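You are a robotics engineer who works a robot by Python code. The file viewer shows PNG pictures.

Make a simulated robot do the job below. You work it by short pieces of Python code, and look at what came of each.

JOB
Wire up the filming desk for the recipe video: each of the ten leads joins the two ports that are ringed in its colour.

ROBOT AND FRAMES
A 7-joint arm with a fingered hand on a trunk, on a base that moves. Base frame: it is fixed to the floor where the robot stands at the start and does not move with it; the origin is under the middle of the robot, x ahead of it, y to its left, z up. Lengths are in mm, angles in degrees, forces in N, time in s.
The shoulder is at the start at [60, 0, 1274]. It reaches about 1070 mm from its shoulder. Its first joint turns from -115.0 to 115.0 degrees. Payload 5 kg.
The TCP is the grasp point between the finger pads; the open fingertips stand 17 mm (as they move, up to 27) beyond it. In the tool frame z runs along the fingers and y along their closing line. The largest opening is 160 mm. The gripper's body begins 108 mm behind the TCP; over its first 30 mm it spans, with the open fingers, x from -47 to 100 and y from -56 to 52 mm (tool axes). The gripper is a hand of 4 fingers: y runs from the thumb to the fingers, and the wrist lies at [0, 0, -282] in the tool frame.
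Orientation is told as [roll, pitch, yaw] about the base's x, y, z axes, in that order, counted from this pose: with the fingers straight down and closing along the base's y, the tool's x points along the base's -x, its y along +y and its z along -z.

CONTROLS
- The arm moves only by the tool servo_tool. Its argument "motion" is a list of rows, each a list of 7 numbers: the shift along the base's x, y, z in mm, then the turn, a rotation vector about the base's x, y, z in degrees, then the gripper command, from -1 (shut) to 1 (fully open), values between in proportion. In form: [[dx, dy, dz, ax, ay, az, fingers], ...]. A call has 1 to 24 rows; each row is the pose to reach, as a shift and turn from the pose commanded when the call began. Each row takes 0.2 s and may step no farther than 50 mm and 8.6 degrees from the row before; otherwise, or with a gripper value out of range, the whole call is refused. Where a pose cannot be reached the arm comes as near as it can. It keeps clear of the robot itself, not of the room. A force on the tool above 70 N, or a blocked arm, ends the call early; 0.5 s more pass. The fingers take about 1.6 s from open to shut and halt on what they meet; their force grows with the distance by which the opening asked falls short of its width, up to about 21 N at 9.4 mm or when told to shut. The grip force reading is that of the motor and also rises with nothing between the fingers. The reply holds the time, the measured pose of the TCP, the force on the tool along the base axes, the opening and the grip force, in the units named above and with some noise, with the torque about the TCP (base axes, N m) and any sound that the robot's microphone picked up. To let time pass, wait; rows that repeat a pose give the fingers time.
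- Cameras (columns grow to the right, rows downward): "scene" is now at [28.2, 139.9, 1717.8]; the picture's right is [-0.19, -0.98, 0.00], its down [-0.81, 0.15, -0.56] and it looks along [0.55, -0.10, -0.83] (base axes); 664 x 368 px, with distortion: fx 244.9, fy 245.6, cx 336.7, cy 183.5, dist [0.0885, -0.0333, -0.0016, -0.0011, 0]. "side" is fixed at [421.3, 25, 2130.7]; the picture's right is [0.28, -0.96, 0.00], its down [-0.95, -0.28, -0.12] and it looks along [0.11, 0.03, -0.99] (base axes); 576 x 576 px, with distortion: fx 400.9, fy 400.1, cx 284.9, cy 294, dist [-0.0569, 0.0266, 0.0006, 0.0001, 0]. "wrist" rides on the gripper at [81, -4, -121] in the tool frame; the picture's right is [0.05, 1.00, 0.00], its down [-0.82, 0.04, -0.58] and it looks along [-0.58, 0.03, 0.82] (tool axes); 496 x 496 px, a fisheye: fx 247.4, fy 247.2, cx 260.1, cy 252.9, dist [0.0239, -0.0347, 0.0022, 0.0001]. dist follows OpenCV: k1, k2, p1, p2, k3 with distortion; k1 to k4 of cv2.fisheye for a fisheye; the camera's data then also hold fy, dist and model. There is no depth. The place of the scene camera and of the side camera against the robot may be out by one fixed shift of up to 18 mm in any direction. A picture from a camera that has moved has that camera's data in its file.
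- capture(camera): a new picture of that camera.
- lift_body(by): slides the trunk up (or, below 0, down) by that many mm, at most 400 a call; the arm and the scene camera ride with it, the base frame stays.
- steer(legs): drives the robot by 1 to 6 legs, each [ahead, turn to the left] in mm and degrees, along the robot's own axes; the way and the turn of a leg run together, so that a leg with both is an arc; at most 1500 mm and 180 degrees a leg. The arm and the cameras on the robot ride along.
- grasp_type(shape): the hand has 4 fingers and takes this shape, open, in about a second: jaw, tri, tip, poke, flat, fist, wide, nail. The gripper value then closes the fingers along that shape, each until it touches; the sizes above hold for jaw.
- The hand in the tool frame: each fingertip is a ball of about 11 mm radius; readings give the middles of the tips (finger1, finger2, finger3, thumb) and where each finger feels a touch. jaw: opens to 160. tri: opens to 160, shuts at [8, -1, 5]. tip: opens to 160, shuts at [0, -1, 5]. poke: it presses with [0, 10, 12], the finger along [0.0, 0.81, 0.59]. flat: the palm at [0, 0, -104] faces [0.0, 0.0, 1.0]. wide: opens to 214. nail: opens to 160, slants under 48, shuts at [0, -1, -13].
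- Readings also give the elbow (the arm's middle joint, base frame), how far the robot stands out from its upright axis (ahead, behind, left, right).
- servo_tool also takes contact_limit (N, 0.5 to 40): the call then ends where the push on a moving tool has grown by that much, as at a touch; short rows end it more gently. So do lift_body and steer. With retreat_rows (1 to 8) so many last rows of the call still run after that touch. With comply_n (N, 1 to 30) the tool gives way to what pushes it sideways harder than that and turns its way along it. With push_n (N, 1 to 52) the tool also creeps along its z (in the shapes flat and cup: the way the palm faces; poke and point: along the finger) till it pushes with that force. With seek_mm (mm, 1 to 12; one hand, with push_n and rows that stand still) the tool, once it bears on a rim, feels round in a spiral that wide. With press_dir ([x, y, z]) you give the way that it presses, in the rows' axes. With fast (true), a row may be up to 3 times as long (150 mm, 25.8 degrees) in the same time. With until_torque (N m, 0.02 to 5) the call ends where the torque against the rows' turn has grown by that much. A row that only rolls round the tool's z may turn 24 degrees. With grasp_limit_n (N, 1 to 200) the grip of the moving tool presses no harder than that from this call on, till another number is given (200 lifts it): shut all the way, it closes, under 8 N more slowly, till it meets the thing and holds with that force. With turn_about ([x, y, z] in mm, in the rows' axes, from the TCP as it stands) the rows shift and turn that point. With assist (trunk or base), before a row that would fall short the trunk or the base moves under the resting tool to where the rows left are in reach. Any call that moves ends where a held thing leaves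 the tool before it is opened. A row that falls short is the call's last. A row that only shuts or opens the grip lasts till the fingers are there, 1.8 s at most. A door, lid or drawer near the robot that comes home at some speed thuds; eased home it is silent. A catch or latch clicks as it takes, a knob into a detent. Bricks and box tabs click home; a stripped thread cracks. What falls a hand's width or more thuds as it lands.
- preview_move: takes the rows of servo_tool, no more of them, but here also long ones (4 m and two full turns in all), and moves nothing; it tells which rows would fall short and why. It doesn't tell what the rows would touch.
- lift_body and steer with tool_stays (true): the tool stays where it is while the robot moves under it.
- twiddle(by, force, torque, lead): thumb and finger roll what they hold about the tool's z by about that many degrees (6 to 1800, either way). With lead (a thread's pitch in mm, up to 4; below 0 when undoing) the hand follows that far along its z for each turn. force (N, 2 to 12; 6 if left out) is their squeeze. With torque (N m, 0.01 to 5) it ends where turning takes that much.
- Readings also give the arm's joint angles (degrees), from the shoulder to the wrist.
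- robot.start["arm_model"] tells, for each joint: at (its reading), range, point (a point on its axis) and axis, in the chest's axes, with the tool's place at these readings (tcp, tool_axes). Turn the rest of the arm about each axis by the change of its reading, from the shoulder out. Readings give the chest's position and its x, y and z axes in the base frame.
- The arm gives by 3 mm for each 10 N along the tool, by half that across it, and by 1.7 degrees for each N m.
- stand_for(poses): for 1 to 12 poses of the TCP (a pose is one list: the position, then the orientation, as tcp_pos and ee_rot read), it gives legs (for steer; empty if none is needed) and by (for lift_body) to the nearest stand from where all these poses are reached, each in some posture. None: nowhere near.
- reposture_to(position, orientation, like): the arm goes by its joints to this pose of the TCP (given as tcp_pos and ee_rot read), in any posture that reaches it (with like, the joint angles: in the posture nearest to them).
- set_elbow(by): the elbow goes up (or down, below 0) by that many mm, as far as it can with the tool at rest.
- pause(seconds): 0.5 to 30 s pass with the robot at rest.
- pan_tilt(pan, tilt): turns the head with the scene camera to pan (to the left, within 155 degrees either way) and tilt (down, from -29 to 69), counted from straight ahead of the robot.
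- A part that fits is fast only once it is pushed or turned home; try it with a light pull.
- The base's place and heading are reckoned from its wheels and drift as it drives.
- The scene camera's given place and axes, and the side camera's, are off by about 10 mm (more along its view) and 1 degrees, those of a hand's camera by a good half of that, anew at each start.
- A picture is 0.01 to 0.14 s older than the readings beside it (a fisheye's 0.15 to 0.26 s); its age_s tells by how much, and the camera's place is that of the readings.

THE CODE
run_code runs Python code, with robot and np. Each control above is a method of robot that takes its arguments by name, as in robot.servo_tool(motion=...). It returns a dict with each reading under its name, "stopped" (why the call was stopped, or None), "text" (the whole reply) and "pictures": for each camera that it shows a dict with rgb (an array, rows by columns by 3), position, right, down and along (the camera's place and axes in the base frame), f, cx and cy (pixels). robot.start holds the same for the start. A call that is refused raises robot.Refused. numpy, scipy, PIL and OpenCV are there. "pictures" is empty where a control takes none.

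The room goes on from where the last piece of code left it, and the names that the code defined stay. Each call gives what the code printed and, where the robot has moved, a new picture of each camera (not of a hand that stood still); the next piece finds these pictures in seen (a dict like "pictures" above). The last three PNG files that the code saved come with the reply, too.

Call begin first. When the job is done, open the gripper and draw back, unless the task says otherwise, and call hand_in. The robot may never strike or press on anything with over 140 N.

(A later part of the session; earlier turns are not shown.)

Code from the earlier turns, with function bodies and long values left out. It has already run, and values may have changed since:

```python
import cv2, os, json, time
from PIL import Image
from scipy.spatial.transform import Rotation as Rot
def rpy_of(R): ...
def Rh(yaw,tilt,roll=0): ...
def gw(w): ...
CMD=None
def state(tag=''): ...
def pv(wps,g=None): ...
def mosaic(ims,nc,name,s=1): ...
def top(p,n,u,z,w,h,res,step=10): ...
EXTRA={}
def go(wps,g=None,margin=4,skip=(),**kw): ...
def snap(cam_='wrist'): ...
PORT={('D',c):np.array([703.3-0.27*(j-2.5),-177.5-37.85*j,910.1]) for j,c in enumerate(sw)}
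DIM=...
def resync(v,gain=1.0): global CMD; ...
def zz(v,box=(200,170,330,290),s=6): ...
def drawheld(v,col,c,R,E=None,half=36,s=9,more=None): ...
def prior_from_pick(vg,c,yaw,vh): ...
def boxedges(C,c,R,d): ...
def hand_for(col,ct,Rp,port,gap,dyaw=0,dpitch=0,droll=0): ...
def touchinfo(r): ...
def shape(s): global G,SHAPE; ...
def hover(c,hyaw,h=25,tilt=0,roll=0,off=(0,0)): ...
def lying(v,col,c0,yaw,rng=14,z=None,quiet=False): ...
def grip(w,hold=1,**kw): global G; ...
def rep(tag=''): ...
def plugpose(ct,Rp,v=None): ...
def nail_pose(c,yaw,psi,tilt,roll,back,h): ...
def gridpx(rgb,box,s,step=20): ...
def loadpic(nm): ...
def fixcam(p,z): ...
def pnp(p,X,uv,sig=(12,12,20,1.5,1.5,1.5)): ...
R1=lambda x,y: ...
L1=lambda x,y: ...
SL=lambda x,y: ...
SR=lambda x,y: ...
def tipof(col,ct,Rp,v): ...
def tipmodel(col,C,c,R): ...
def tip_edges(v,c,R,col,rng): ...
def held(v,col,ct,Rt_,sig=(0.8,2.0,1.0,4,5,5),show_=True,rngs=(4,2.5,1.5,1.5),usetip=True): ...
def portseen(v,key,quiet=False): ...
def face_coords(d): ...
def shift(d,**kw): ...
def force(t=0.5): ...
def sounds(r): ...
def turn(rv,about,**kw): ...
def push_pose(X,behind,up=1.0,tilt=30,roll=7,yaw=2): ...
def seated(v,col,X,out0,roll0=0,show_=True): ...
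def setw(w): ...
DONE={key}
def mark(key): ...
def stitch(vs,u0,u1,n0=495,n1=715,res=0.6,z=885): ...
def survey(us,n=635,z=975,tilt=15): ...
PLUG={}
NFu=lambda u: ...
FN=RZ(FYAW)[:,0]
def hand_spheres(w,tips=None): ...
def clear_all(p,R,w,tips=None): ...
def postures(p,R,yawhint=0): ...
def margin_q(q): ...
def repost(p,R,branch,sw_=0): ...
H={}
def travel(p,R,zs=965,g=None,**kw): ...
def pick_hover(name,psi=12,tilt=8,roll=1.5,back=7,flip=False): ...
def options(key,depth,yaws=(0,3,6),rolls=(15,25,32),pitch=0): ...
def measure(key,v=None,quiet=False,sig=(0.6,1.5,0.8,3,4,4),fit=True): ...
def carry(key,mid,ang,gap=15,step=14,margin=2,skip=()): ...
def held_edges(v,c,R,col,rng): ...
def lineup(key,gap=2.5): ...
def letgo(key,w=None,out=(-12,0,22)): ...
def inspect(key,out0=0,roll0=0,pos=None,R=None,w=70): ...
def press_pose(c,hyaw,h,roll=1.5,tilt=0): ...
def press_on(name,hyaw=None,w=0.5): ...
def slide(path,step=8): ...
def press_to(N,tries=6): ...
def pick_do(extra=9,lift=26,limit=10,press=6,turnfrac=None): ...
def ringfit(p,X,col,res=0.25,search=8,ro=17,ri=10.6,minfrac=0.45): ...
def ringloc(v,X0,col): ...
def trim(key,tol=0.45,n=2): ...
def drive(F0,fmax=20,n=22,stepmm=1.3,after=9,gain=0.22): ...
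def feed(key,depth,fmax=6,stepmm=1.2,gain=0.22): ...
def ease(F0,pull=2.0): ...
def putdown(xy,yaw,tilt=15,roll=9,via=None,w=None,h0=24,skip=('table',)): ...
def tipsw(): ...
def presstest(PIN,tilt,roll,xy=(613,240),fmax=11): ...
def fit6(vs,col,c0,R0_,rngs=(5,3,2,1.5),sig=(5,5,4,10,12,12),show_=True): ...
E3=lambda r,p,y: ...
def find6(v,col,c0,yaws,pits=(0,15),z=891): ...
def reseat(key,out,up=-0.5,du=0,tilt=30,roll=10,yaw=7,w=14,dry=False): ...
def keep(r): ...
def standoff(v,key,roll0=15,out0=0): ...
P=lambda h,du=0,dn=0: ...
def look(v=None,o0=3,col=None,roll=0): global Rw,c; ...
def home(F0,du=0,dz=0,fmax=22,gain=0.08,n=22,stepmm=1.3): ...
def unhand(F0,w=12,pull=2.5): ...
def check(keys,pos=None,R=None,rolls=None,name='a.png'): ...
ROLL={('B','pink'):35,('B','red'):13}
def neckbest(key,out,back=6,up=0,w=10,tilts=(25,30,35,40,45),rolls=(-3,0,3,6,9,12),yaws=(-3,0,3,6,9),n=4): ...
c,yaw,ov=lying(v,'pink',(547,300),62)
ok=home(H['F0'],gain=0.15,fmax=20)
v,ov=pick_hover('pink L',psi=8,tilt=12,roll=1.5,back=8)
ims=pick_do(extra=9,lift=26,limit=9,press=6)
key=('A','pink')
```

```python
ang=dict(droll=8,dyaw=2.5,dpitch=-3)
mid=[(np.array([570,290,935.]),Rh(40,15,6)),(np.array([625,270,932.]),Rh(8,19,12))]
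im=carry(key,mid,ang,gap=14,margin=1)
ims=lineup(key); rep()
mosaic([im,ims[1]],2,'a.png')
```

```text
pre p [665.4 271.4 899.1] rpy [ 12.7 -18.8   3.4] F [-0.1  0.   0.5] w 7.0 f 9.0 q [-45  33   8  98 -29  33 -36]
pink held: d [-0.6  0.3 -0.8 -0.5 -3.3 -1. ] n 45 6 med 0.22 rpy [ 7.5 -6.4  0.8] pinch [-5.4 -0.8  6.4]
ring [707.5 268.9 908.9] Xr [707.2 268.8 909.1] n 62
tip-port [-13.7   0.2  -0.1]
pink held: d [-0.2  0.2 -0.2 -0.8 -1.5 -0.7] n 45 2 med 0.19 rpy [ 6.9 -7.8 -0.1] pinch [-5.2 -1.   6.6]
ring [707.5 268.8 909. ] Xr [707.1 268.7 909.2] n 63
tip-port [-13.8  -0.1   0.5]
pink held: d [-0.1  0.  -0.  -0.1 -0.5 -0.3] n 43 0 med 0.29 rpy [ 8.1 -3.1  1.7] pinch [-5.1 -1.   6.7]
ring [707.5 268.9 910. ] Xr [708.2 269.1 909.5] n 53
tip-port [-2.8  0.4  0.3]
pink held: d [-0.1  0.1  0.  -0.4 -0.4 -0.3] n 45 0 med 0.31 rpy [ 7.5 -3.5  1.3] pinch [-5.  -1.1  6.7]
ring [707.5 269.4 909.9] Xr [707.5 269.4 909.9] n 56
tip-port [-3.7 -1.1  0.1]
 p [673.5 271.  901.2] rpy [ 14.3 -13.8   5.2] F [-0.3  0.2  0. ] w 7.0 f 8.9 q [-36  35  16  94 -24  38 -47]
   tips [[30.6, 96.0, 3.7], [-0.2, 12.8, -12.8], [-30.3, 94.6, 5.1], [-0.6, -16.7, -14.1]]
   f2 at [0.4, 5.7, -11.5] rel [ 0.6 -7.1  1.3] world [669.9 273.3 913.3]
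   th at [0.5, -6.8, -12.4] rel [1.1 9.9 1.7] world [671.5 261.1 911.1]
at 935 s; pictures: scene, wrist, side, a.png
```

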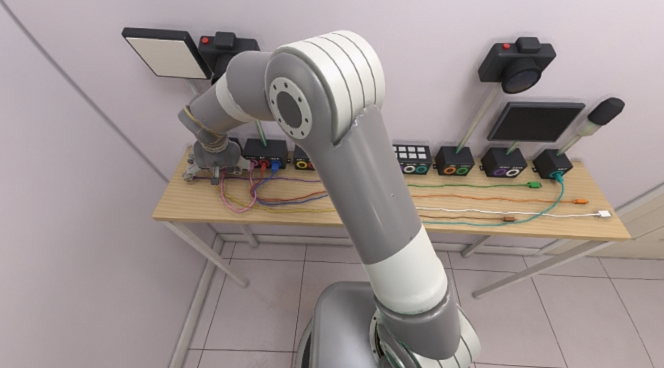

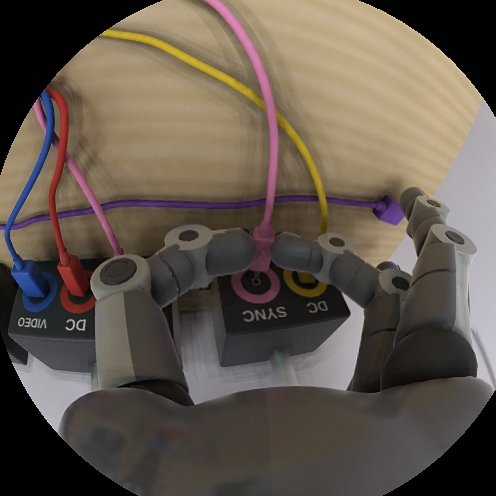

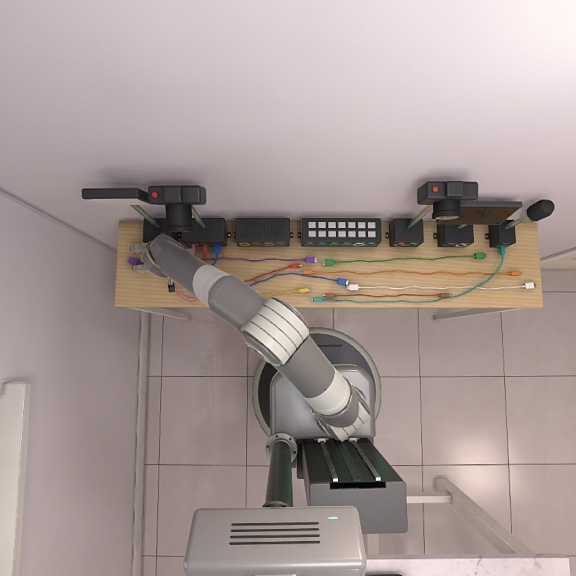

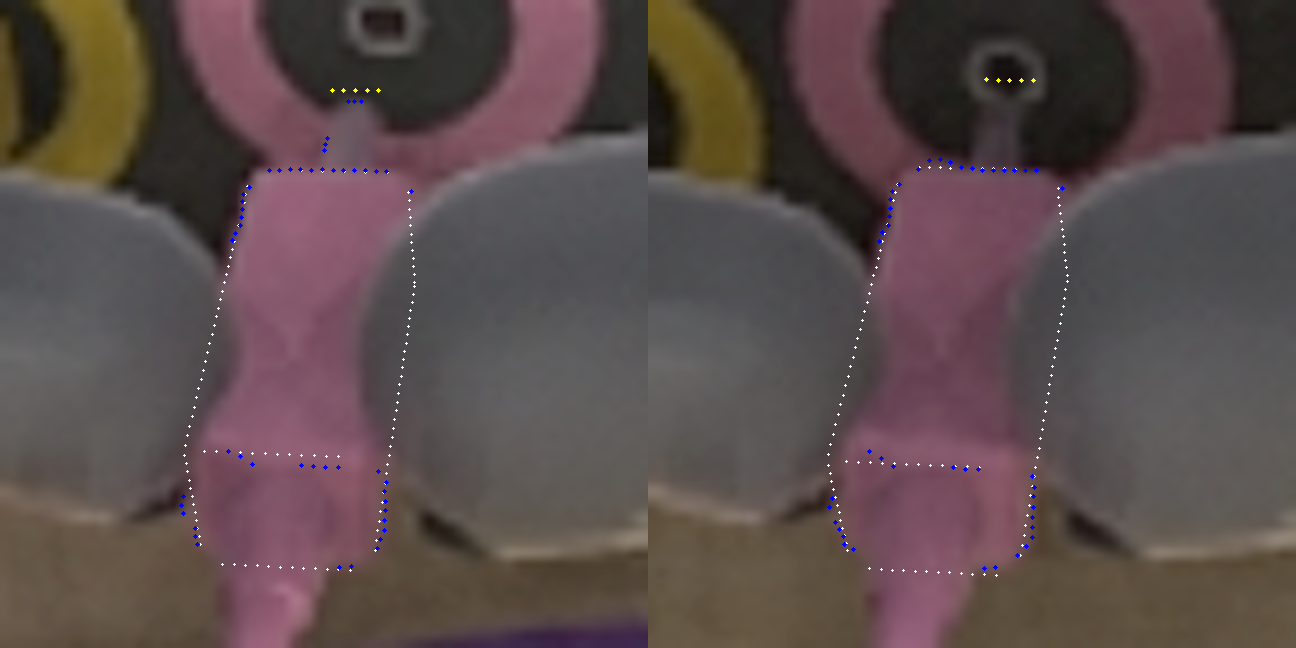

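```python
print(clear_all(*CMD,7))
mid_=(H['v']['tips'][1]+H['v']['tips'][3])/2+[0,1,0]
Rp=H['Rp']@E3(0.5,4.8,0.8); ct=mid_-Rp@[-5.9,-0.7,5.9]
H['ct'],H['Rp'],im=held(H['v'],'pink',ct,Rp,sig=(1,1.5,0.5,2,0.6,3),rngs=(2,1.5,1.5))
p,R=hand_for('pink',H['ct'],H['Rp'],H['X'],4,**H['ang']); print(rpy_of(R),clear_all(p+FN*10.5,R,7))
go([(p,R)],step=3,astep=2,margin=None,check=False)
v,X,e,im2=measure(key,sig=(0.5,1.5,0.4,2,0.6,3)); H['e']=e
mosaic([im,im2],2,'a.png')
```

```text
{('wrist', 'lens1'): -11.5, ('th', 'pBpink'): 1.8, ('th', 'rBpink'): 6.5, ('f2', 'rAyellow'): 6.8, ('f2', 'pAyellow'): 8.3}
pink held: d [-0.1  0.1  0.2  0.3 -0.1  0.6] n 45 0 med 0.31 rpy [8.3 1.  3.2] pinch [-5.8 -0.8  5.7]
[ 13.69 -17.75   4.19] {('wrist', 'lens1'): -1.2, ('th', 'pBpink'): 1.6, ('f2', 'pAyellow'): 2.2, ('f2', 'rAyellow'): 4.4, ('th', 'rBpink'): 7.2}
pink held: d [-0.1 -0.   0.   0.4 -0.   0. ] n 43 0 med 0.28 rpy [ 8.7 -2.7  1.9] pinch [-5.7 -0.8  5.7]
ring [707.5 268.4 910.7] Xr [709.  268.8 909.9] n 54
tip-port [-3.9  0.5 -0.1]
at 937 s; pictures: scene, wrist, side, a.png
```

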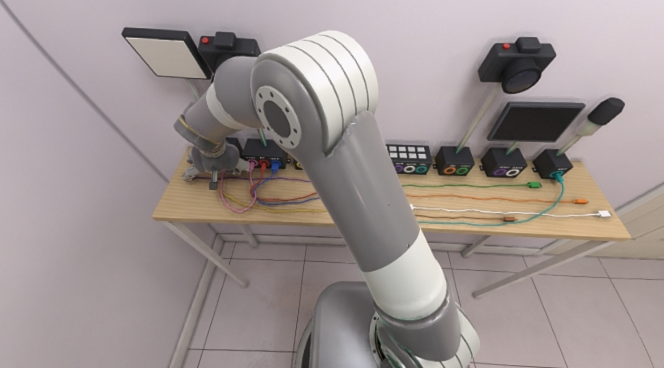

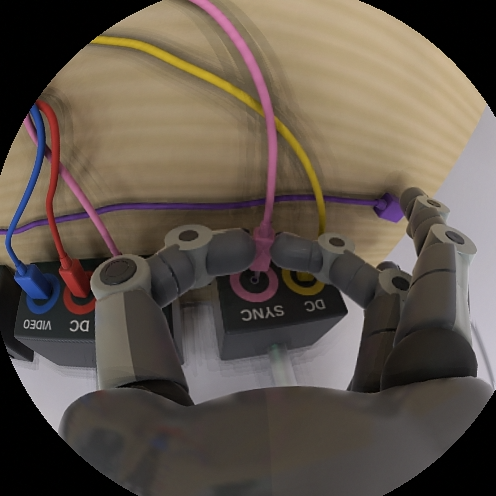

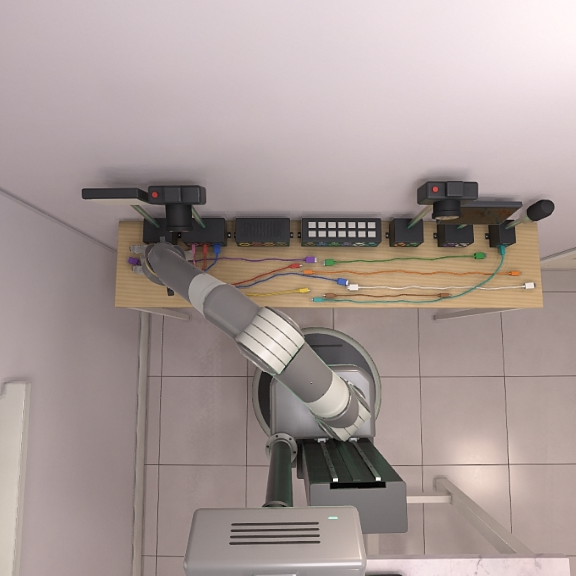

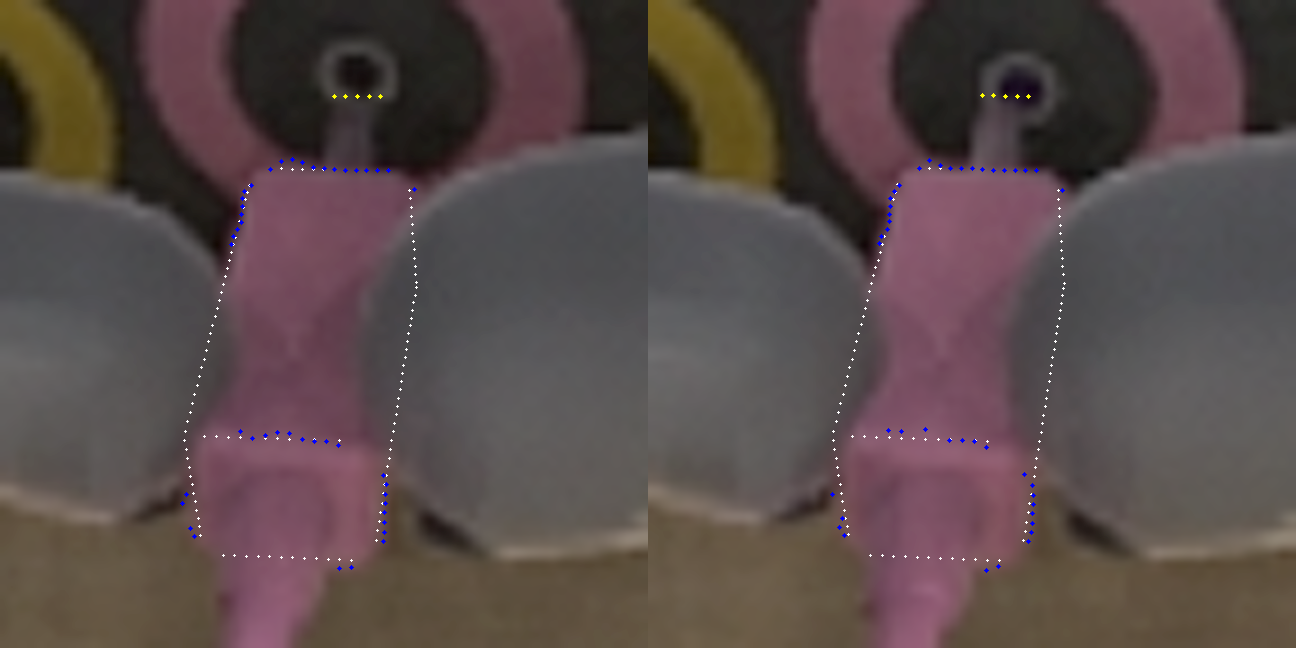

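```python
shift([0,-0.8,0]); v,X,e,im0=measure(key,sig=(0.5,1.5,0.4,2,0.6,3)); H['e']=e
im=feed(key,6.5,fmax=7); rep(); mosaic([im0,im],2,'a.png')
```

```text
pink held: d [-0.1 -0.1  0.   0.2 -0.1  0.1] n 40 0 med 0.26 rpy [ 8.9 -2.8  1.8] pinch [-5.6 -0.7  5.7]
ring [707.5 269.5 909.8] Xr [708.4 269.7 909.3] n 54
tip-port [-5.3 -0.7  0.5]
-4.1:(0.1,-0.2,0.5) -2.9:(0.0,0.1,0.6) -1.7:(-0.0,0.0,0.7) -0.6:(-0.2,-0.2,0.4) 0.6:(-0.3,0.1,0.5) 1.1:(-1.8,-0.1,0.8) 1.6:(-3.3,-0.2,1.0) 2.2:(-4.6,0.2,0.5) 4.0:(-3.4,0.8,0.7) 4.7:(-4.4,0.1,0.9) 5.1:(-6.1,-0.0,1.8) 6.1:(-6.6,0.4,1.2) 7.7:(-5.7,0.2,1.4)
pink held: d [0.  0.6 0.  0.5 0.  0.4] n 12 0 med 0.28 rpy [ 9.3 -2.9  2.2] pinch [-6.3 -1.3  6. ]
ring not seen
tip-port [10.5 -0.9  4.2]
 p [688.8 268.8 905.1] rpy [ 14.  -17.4   3.7] F [-5.   0.1  0.7] w 6.6 f 8.9 q [-39  35  12  95 -26  34 -42]
   tips [[30.0, 94.8, 5.0], [-0.2, 12.8, -12.8], [-30.2, 93.6, 5.2], [0.6, -16.5, -15.1]]
   f2 at [2.1, 6.2, -10.2] rel [ 2.3 -6.6  2.6] world [683.2 272.  915.3]
   th at [0.6, -5.9, -11.8] rel [ 0.  10.6  3.3] world [685.8 260.  914.5]
at 952 s; pictures: scene, wrist, side, a.png
```

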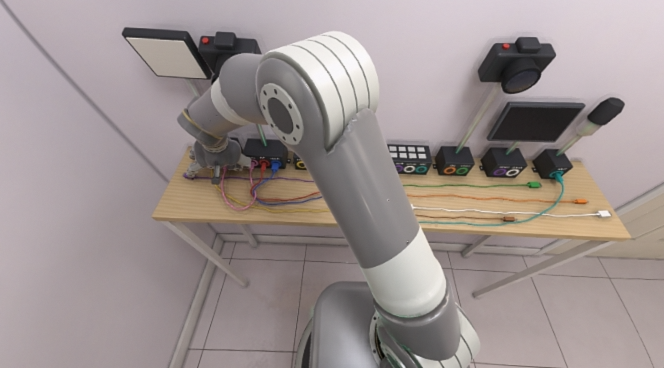

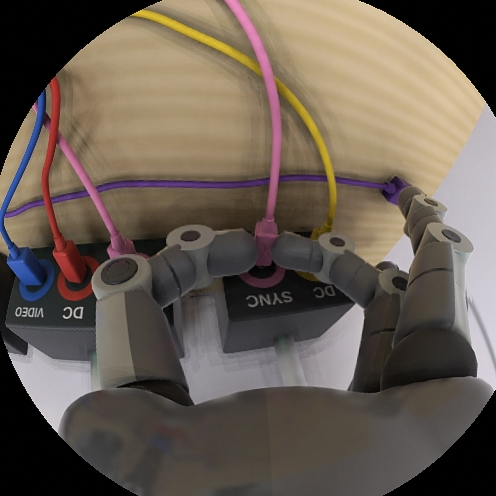

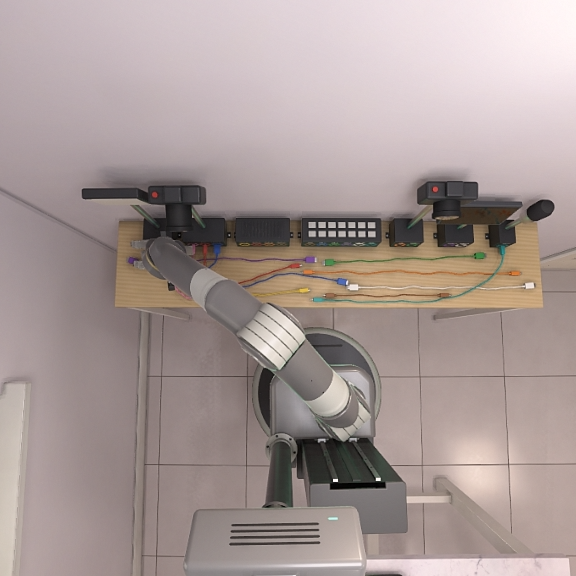

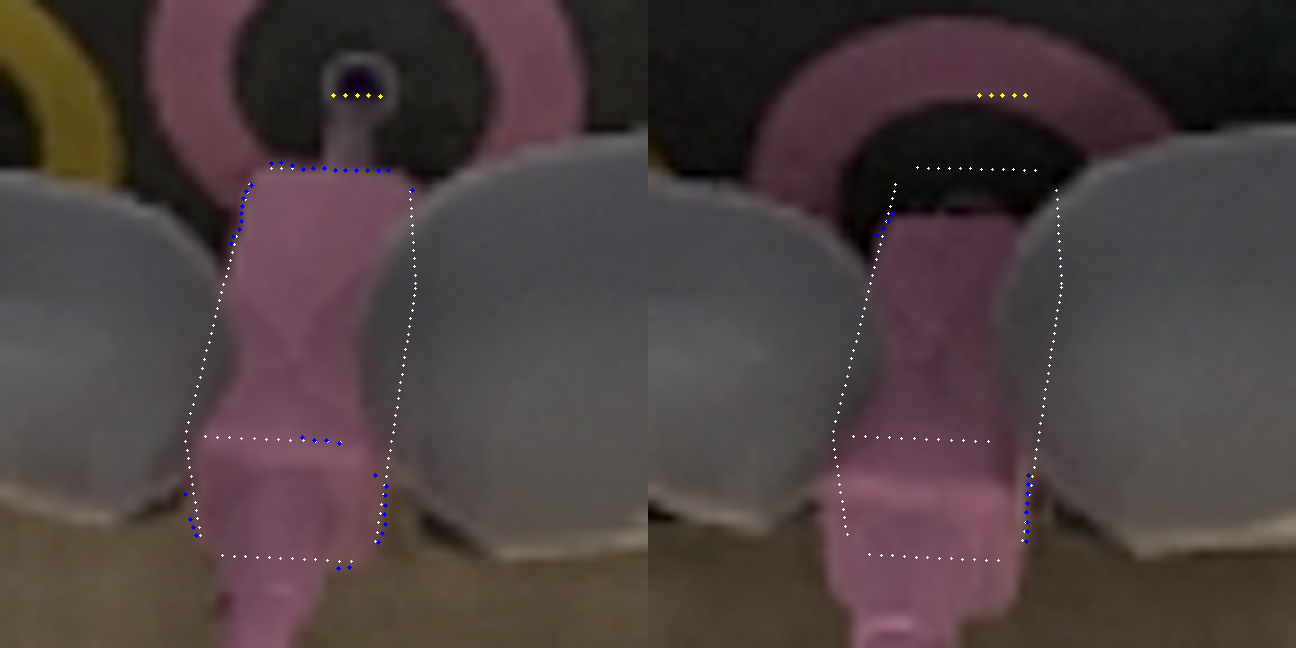

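```python
shift([-2.5,0,0]); grip(14.5,hold=1); print(force().round(1)); shift([-5,0,5],step=2.5); shift([-12,0,24],step=8); v=snap(); resync(v,.8)
go([((640,268,965),Rh(0,22,5))]); shape('tip'); ROLL[key]=8
go([((652,270,955),Rh(0,22,3))],g=gw(100)); setw(100); force(); v=snap(); resync(v,.7); o=standoff(v,key,8,7); o2=standoff(v,('A','yellow'),11,0)
mosaic([o[2],o2[2]],2,'a.png')
```

```text
[-0.1 -0.   0.1]
('A', 'pink') ring [707.5 269.  910.5] [707.5 269.  910.5] 58  pink stands off 6.5 roll,pitch,yaw [20.8 -1.3  1.2] dy,dz [-0.  0.] n 101
('A', 'yellow') ring [707.8 306.9 910.5] [706.8 306.6 911.3] 58  yellow stands off 0.3 roll,pitch,yaw [ 8.3 -1.4  2.4] dy,dz [-0.1 -0. ] n 111
at 962 s; pictures: scene, wrist, side, a.png
```

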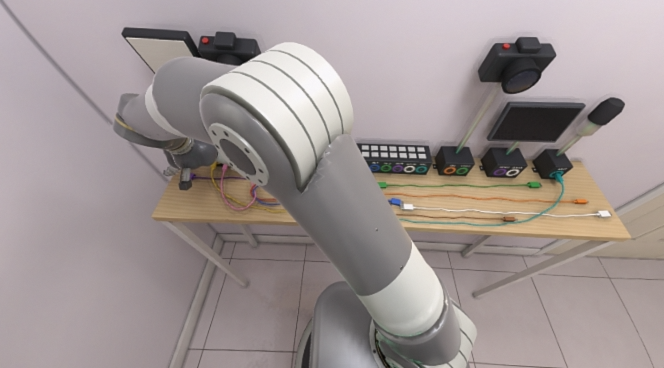

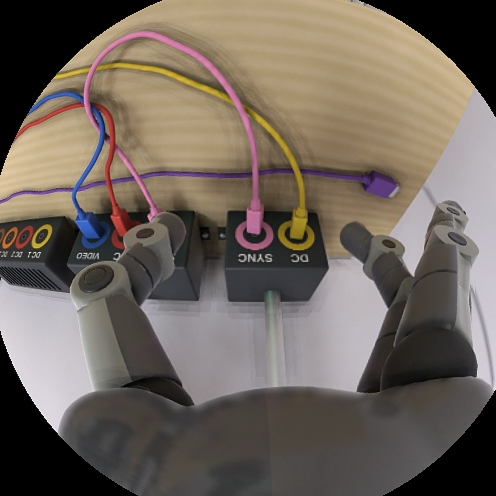

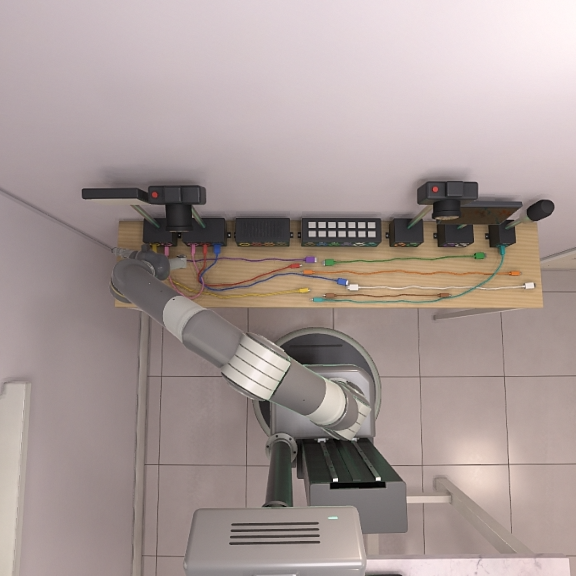

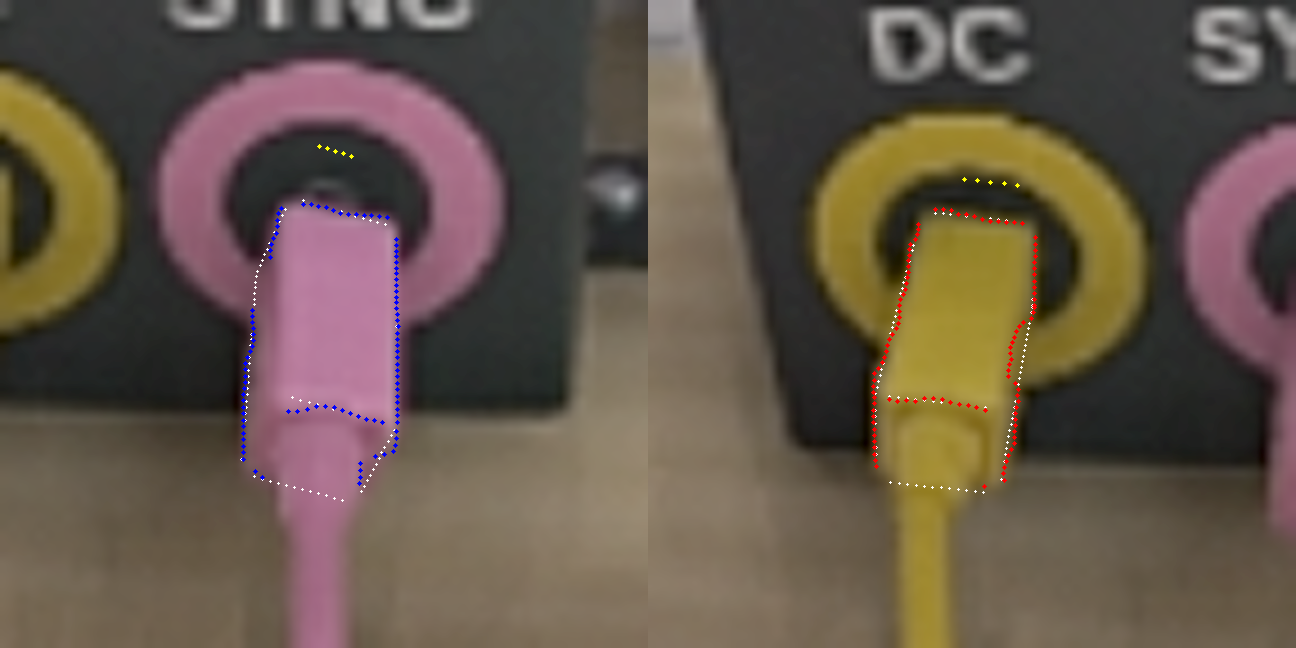

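```python
def ringoff(v,keys,nmin=28):
    "where the rings appear against the map (in the face plane)"
    d=[];w=[]
    for k in keys:
        try: f=ringloc(v,PORT[k],k[1])
        except Exception: f=None
        if f and f['n']>=nmin and np.linalg.norm(f['X']-PORT[k])<4: d.append(f['X']+0.3*np.clip(f['Xr']-f['X'],-2,2)-PORT[k]); w.append(f['n']**2)
    return (np.average(d,0,w),len(d)) if d else (np.zeros(3),0)
def near(key,r=80): return [k for k in PORT if abs(PORT[k][1]-PORT[key][1])<r]
def toneck(key,out,du=0,dz=0,tilt=30,roll=10,yaw=5,w=12,back=None):
    back=back if back is not None else (8.5 if DIM[key[1]][1]>15 else 6.5)
    sk=('p'+key[0]+key[1],'r'+key[0]+key[1]); sav={k:EXTRA.pop(k) for k in sk if k in EXTRA}
    try:
        p,R=push_pose(PORT[key]+[0,du,0],28+out+back,up=dz,yaw=yaw,roll=roll,tilt=tilt)
        go([(p+[-8,0,30],R)],g=gw(w+28),margin=1,step=20); setw(w+28); v=snap(); resync(v,0.7); o,n=ringoff(v,near(key)); print('rings',n,o.round(1)); p=p+o*[0.5,1,0.7]
        setw(w); go([(p+[-4,0,14],R)],margin=None,step=6)
        r=go([(p+[-2.5,0,3],R),(p+[-1,0,0],R)],margin=None,step=2.5,contact_limit=2.5,quiet=True); touchinfo(r); v0=snap(); state('at neck')
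    finally: EXTRA.update(sav)
    return v0
res=neckbest(key,6.5,w=12,rolls=(3,6,9,12,15),yaws=(0,3,6,9),tilts=(30,35),n=3)
_,t,ro,y,_=res[0]
v0=toneck(key,6.5,du=-0.8,dz=-1,tilt=t,roll=ro,yaw=y)
mosaic([zz(v0,(200,195,330,300),5)],1,'a.png')
```

```text
(10.3, 35, 15, 9, [(10.3, ('f2', 'rAyellow'), 's'), (11.3, ('f2', 'rAyellow'), 'h')])
(10.0, 30, 15, 9, [(10.0, ('f2', 'rAyellow'), 's'), (11.1, ('f2', 'rAyellow'), 'h'), (11.7, ('f2', 'pAyellow'), 'h')])
(9.5, 35, 12, 9, [(9.5, ('f2', 'rAyellow'), 's'), (10.4, ('f2', 'rAyellow'), 'h'), (11.4, ('f2', 'pAyellow'), 'h')])
rings 2 [-0.4 -0.2  0.4]
at neck p [662.6 266.7 912.6] rpy [ 15.1 -35.2   8.8] F [-0.2 -0.2  0.5] w 11.6 f 0.0 q [-66  29 -14 111 -56  10   1]
at 969 s; pictures: scene, wrist, side, a.png
```

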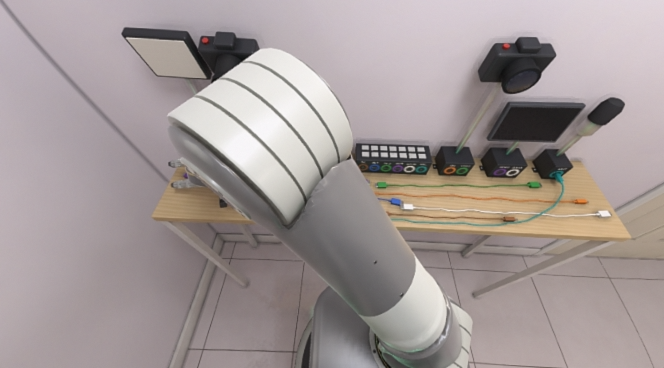

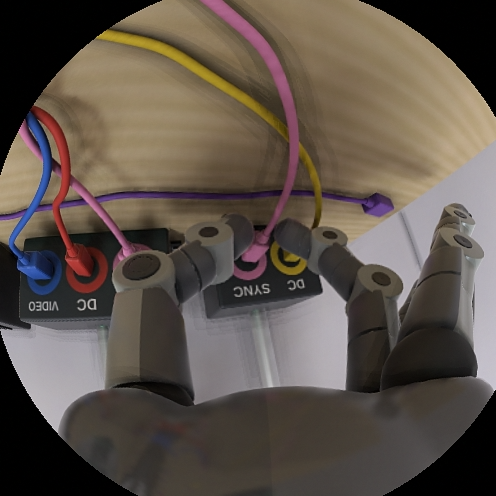

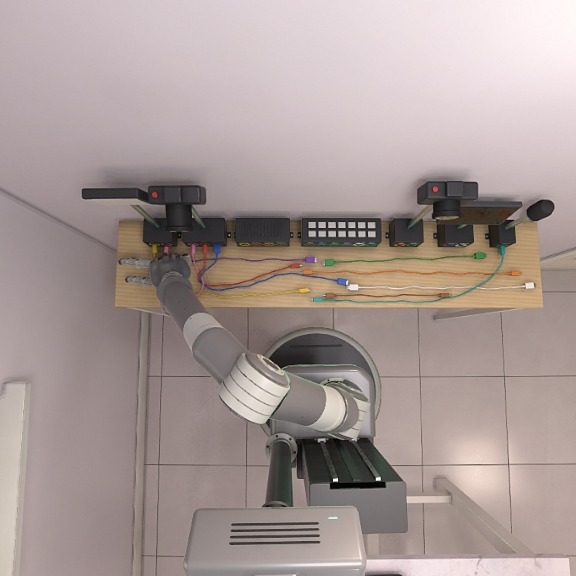

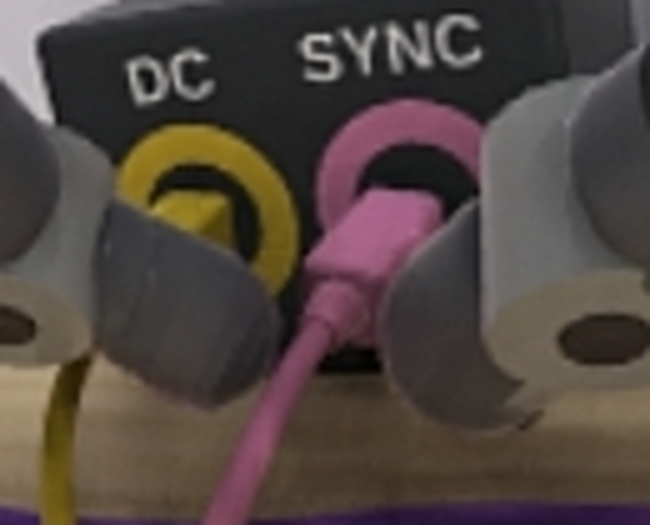

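```python
shift([1.5,0,0]); F0=force(); grip(0,hold=2,grasp_limit_n=200); rep()
ok=home(F0,gain=0.1); print(ok); v2=snap(); mosaic([zz(v2,(200,195,330,300),5)],1,'b.png')
if ok:
    unhand(F0); mark(key); ROLL[key]=20; v=check([('A','yellow'),key],pos=[652,285,958],R=Rh(0,22,3))
```

```text
p [665.  266.1 913.1] rpy [ 15.  -35.1   8.5] F [-0.6 -1.4  0. ] w 3.7 f 21.0 q [-66  29 -14 111 -55  11   0]
   tips [[29.2, 102.2, 1.1], [-0.4, 11.2, 6.6], [-29.9, 102.4, 1.5], [0.3, -13.9, 4.2]]
   f2 at [1.5, 3.7, 6.1] rel [ 1.9 -7.5 -0.5] world [665.9 271.5 908.2]
   th at [-4.0, -7.1, 7.4] rel [-4.3  6.8  3.2] world [674.1 262.5 908. ]
   >> heard: snap
heard: snap
0.1:(-2.3,-3.2,0.4) 0.4:(-4.8,-2.9,0.2) -0.2:(-6.1,-3.0,0.4) 0.1:(-7.1,-3.6,0.1) 0.4:(-8.1,-2.7,0.1) 2.0:(-9.9,-2.8,0.2) 2.5:(-11.7,-2.7,0.6) 5.5:(-11.2,-3.4,0.6) 5.8:(-11.8,-2.2,0.8) 7.5:(-11.3,-2.5,0.1)* 7.6:(-12.0,-2.1,0.6) 7.8:(-14.1,-2.5,0.6)
True
pull 0.0:-5.0 -0.3:-2.5 -0.1:-2.3 -0.3:-1.2 -1.4:2.0 -1.8:4.4
Traceback (most recent call last):
  File "code148", line 5, in <module>
    unhand(F0); mark(key); ROLL[key]=20; v=check([('A','yellow'),key],pos=[652,285,958],R=Rh(0,22,3))
                                           ~~~~~^^^^^^^^^^^^^^^^^^^^^^^^^^^^^^^^^^^^^^^^^^^^^^^^^^^^^
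  File "code131", line 6, in check
    go([(np.array(pos if pos is not None else [n-50,u-2,962.]),Rh(0,20,3) if R is None else R)],g=gw(125),margin=1); setw(125); force(); v=snap(); resync(v,.7); ims=[]
    ~~^^^^^^^^^^^^^^^^^^^^^^^^^^^^^^^^^^^^^^^^^^^^^^^^^^^^^^^^^^^^^^^^^^^^^^^^^^^^^^^^^^^^^^^^^^^^^^^^^^^^^^^^^^^^^
  File "code19", line 36, in go
    if c[0]<margin: raise RuntimeError(f'clearance {c} at {p.round(0)} {rpy_of(R).round(0)}')
                    ^^^^^^^^^^^^^^^^^^^^^^^^^^^^^^^^^^^^^^^^^^^^^^^^^^^^^^^^^^^^^^^^^^^^^^^^^
RuntimeError: clearance (-2.5, 'th', 'pBpink') at [655. 267. 944.] [ 14. -33.   8.]
at 995 s; pictures: scene, wrist, side, b.png
```

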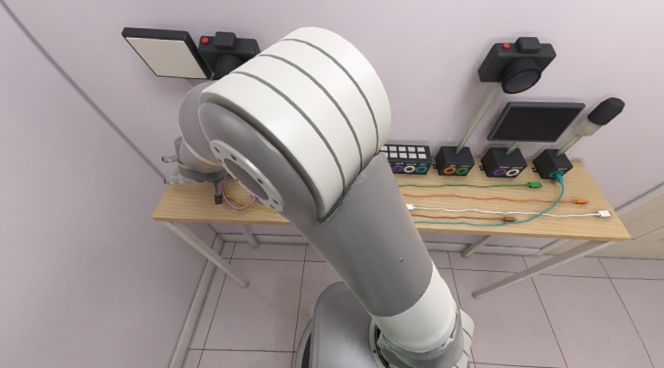

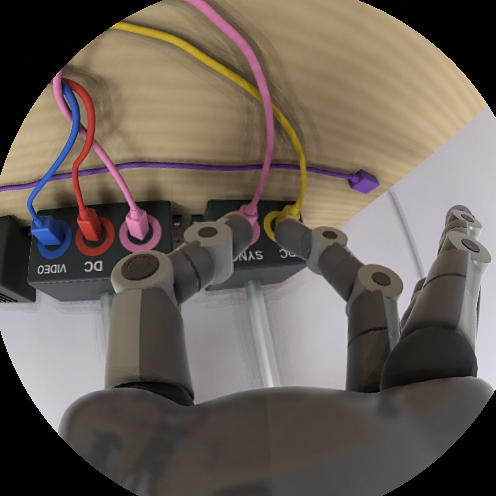

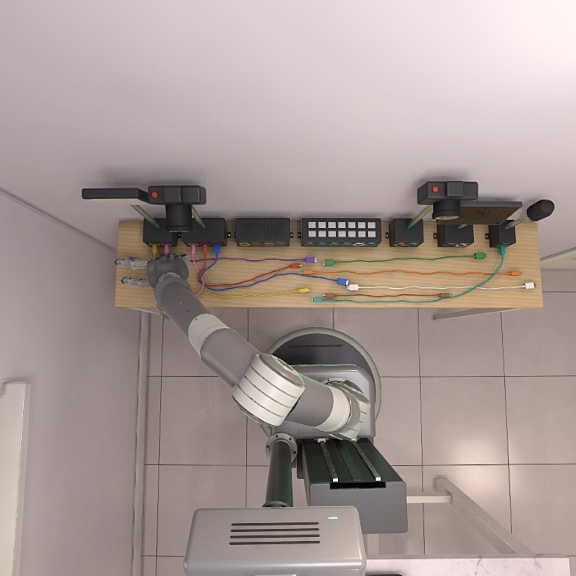

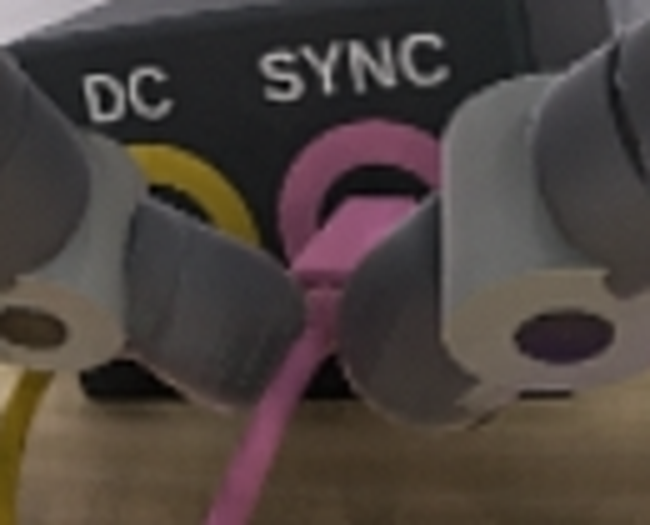

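```python
def check(keys,pos=None,R=None,rolls=None,name='a.png'):
    u=np.mean([PORT[k][1] for k in keys]); n=PORT[keys[0]][0]
    go([(np.array(pos if pos is not None else [n-52,u-2,958.]),Rh(0,21,3) if R is None else R)],margin=1); setw(120); force(); v=snap(); resync(v,.7); ims=[]
    for i,k in enumerate(keys):
        o=standoff(v,k,(rolls[i] if rolls else ROLL.get(k,0)))
        if o: ims.append(o[2]); ROLL[k]=round(float(Rot.from_matrix(o[1][1]).as_euler('xyz',degrees=True)[0]))
    if ims: mosaic(ims,len(ims),name,min(0.7,2.6/len(ims)))
    return v
v=check([('A','yellow'),key]); print(DONE)
```

```text
('A', 'yellow') ring [707.8 307.1 909.2] [706.2 306.8 910.5] 58  yellow stands off 0.2 roll,pitch,yaw [ 6.4 -2.2  2.2] dy,dz [-0.2 -0. ] n 111
('A', 'pink') ring [707.5 269.1 909.1] [706.4 269.1 910.1] 57  pink stands off -0.0 roll,pitch,yaw [13.3 -1.8  1.3] dy,dz [-0.1  0. ] n 112
{('B', 'red'), ('A', 'pink'), ('A', 'yellow'), ('G', 'teal'), ('B', 'pink'), ('B', 'blue')}
at 1004 s; pictures: scene, wrist, side, a.png
```

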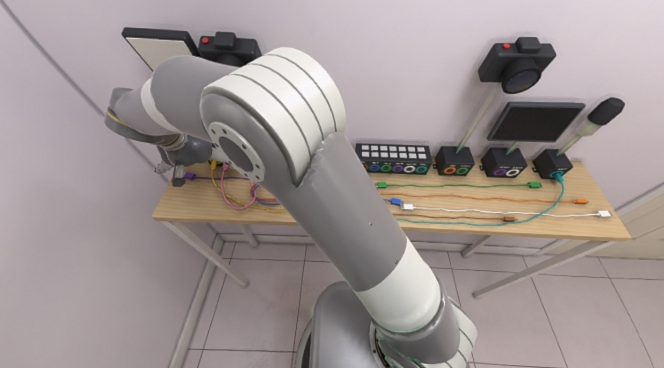

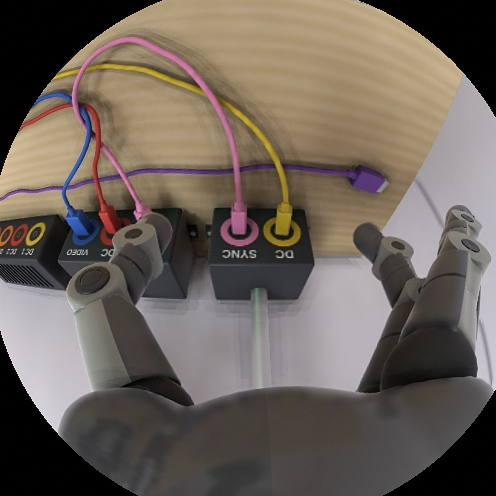

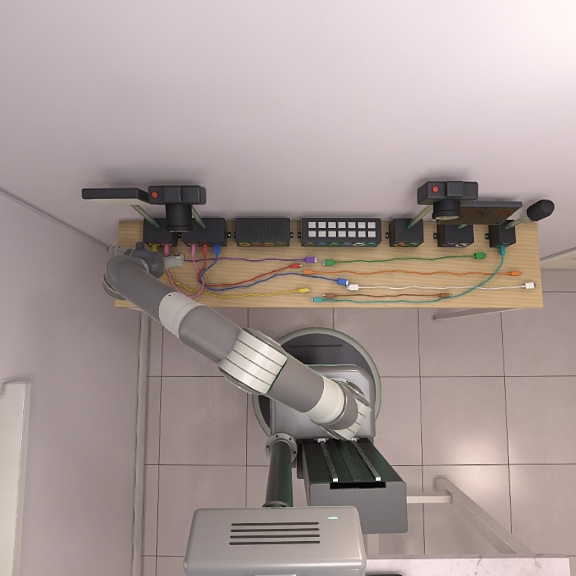

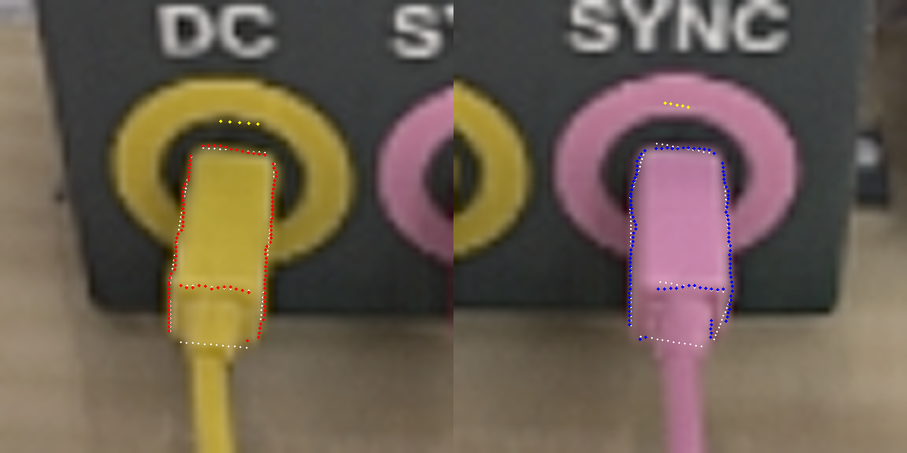

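```python
go([((620,200,985),Rh(0,15,0)),((560,-60,985),Rh(-10,8,0))]); state()
print([(o[0],o[1],o[2].round(0)) for o in postures(np.array([564,-140,890.]),Rh(-82,9,2))])
print(robot.start['arm_model'])
shape('nail'); setw(44)
print(pv([(np.array([555,-130,960.]),Rh(-82,9,2)),nail_pose(PLUG['yellow R'][0],-89,7,9,2,7,0)]))
print(clear_all(*nail_pose(PLUG['yellow R'][0],-89,7,9,2,7,0),22))
```

```text
p [562.6 -61.7 984. ] rpy [  0.3  -8.1 -10. ] F [-0.7  0.6 -0.3] w 115.6 f 0.1 q [-31  -4   1 132 -22  54 -57]
[(-50, 1, array([-71.,  10., -50., 137., -13.,  42.,   5.])), (-50, -1, array([ -71.,   10.,  -50.,  137., -171.,  -42., -153.])), (-25, 1, array([-48.,   8., -25., 137., -21.,  43.,  12.])), (-25, -1, array([ -48.,    8.,  -25.,  137., -179.,  -43., -145.])), (0, 1, array([-24.,   7.,   0., 137., -27.,  44.,  17.])), (0, -1, array([ -24.,    7.,    0.,  137.,  176.,  -44., -140.])), (25, 1, array([  0.,   8.,  25., 137., -32.,  45.,  22.])), (25, -1, array([   0.,    8.,   25.,  137.,  171.,  -45., -135.])), (50, 1, array([ 24.,  10.,  50., 137., -39.,  47.,  28.])), (50, -1, array([  24.,   10.,   50.,  137.,  165.,  -47., -128.]))]
{'at': [10.82, 16.81, -23.09, 113.67, -7.64, 59.74, -144.34], 'range': [[-112.0, 112.0], [-18.0, 155.0], [-147.0, 147.0], [2.0, 147.0], [-164.0, 164.0], [-164.0, 164.0], [-172.0, 172.0]], 'point': [[60.0, 0.0, -99.9], [59.9, 0.0, 0.1], [92.9, -6.3, 111.2], [201.1, -42.8, 359.9], [300.8, -114.2, 311.4], [464.0, -243.1, 143.5], [464.0, -243.1, 73.5]], 'axis': [[0.0, 0.0, -1.0], [0.1877, 0.9822, 0.0], [0.284, -0.0543, 0.9573], [0.5415, 0.833, -0.1134], [0.6107, -0.4825, -0.6279], [0.7037, 0.5048, -0.5001], [0.0002, 0.0, -1.0]], 'slides': [False, False, False, False, False, False, False], 'tcp': [464.1, -243.1, -138.2], 'tool_axes': [[-1.0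, 0.0, -0.0002], [0.0, 1.0, 0.0], [0.0002, 0.0, -1.0]]}
(13, 'every row is in reach')
{('f3', 'D'): -1.3, ('th', 'table'): -1.1, ('f2', 'table'): 1.2, ('f1', 'table'): 2.5, ('f1', 'C'): 8.8}
at 1010 s; pictures: scene, wrist, side
```

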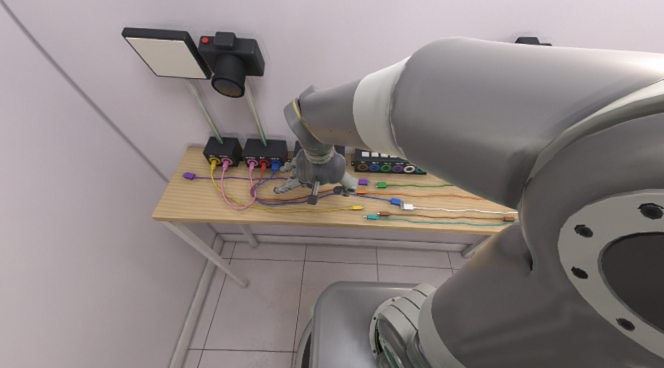

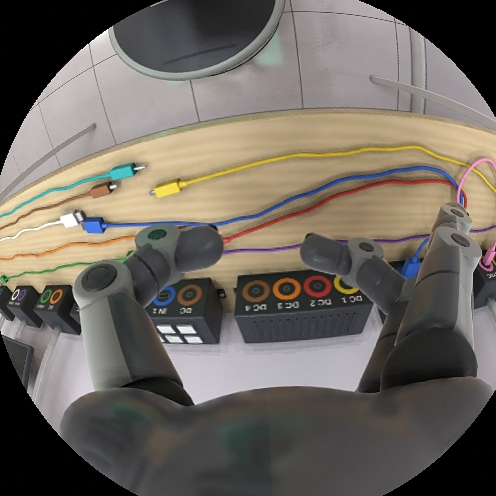

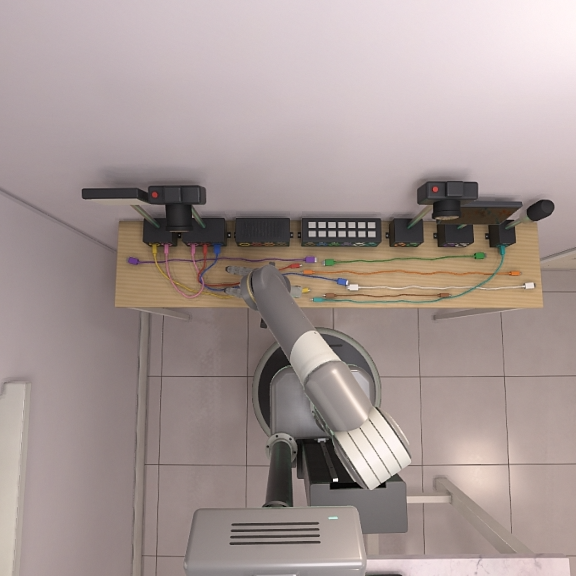

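```python
go([((570,-120,975),Rh(-10,8,0))],g=gw(120)); force(); v=snap()
Image.fromarray(top(v,600,-150,886,330,200,0.3,20)).save('a.png')
```

```text
at 1012 s; pictures: scene, wrist, side, a.png
```

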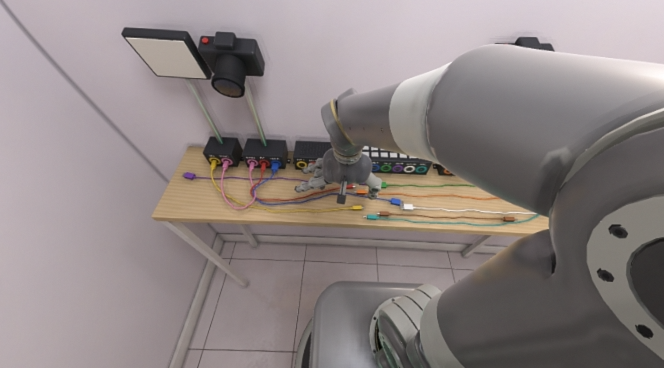

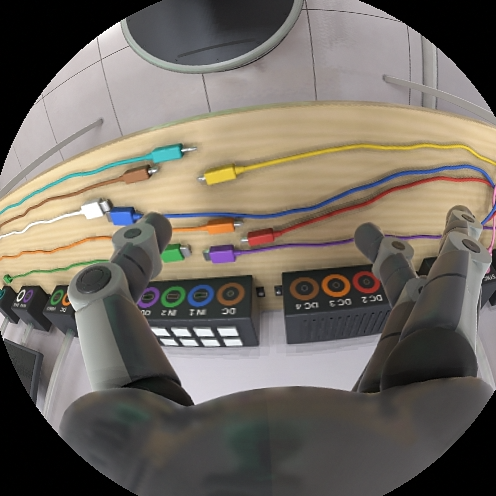

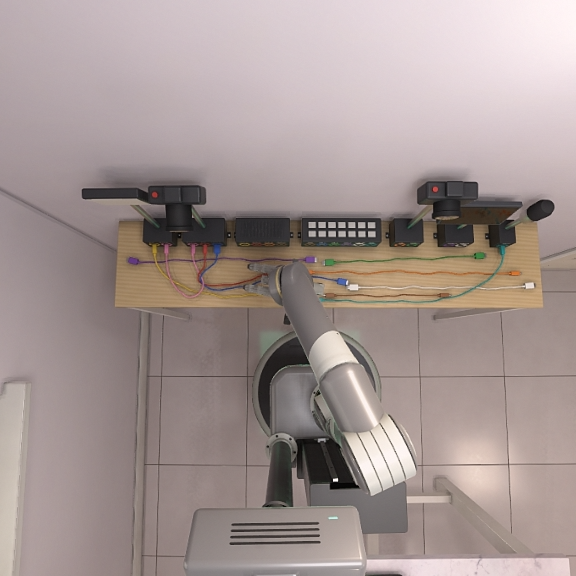

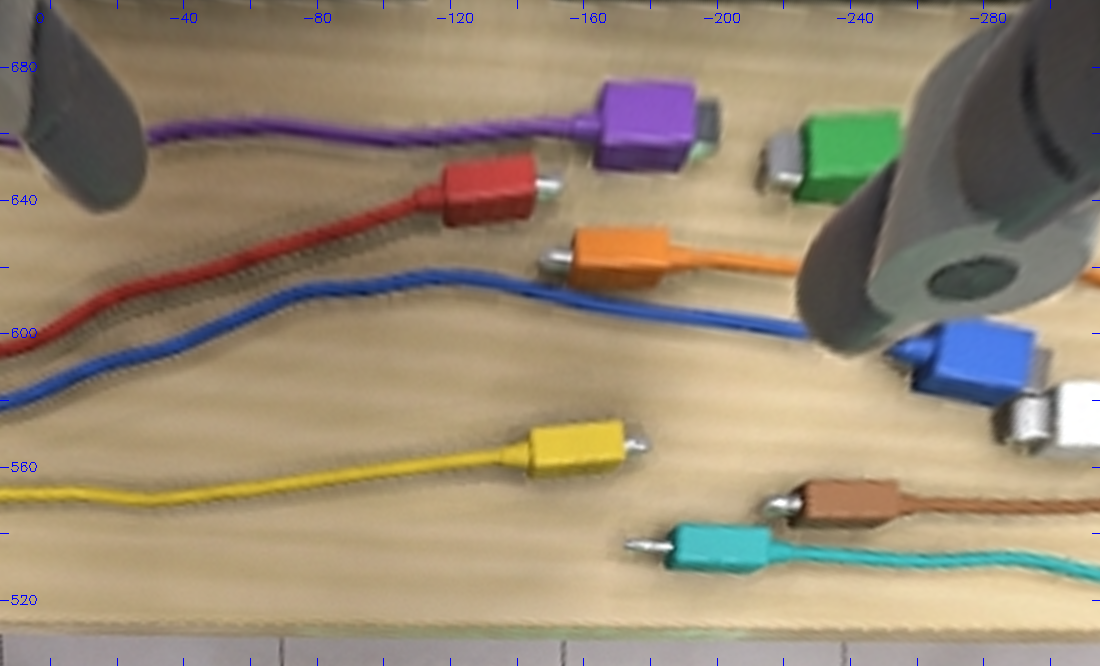

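```python
PLUG['yellow R']=(np.array([565,-158,886.3]),-85.)
v,ov=pick_hover('yellow R',psi=-2,tilt=9,roll=2,back=7)
c,yaw=PLUG['yellow R']; print(clear_all(*nail_pose(c,yaw,-2,9,2,7,0),22))
mosaic([ov],1,'a.png')
```

```text
Traceback (most recent call last):
  File "code152", line 3, in <module>
    v,ov=pick_hover('yellow R',psi=-2,tilt=9,roll=2,back=7)
         ~~~~~~~~~~^^^^^^^^^^^^^^^^^^^^^^^^^^^^^^^^^^^^^^^^
  File "code64", line 16, in pick_hover
    travel(*P(24),g=gw(44),margin=1); setw(44); v=snap(); resync(v,0.8)
    ~~~~~~^^^^^^^^^^^^^^^^^^^^^^^^^^
  File "code64", line 11, in travel
    return go(wp+[(p,R)],g=g,**kw)
  File "code19", line 36, in go
    if c[0]<margin: raise RuntimeError(f'clearance {c} at {p.round(0)} {rpy_of(R).round(0)}')
                    ^^^^^^^^^^^^^^^^^^^^^^^^^^^^^^^^^^^^^^^^^^^^^^^^^^^^^^^^^^^^^^^^^^^^^^^^^
RuntimeError: clearance (0.2, 'f3', 'D') at [ 566. -153.  921.] [  2.  -9. -87.]
at 1012 s; pictures: none, as the robot has not moved
```

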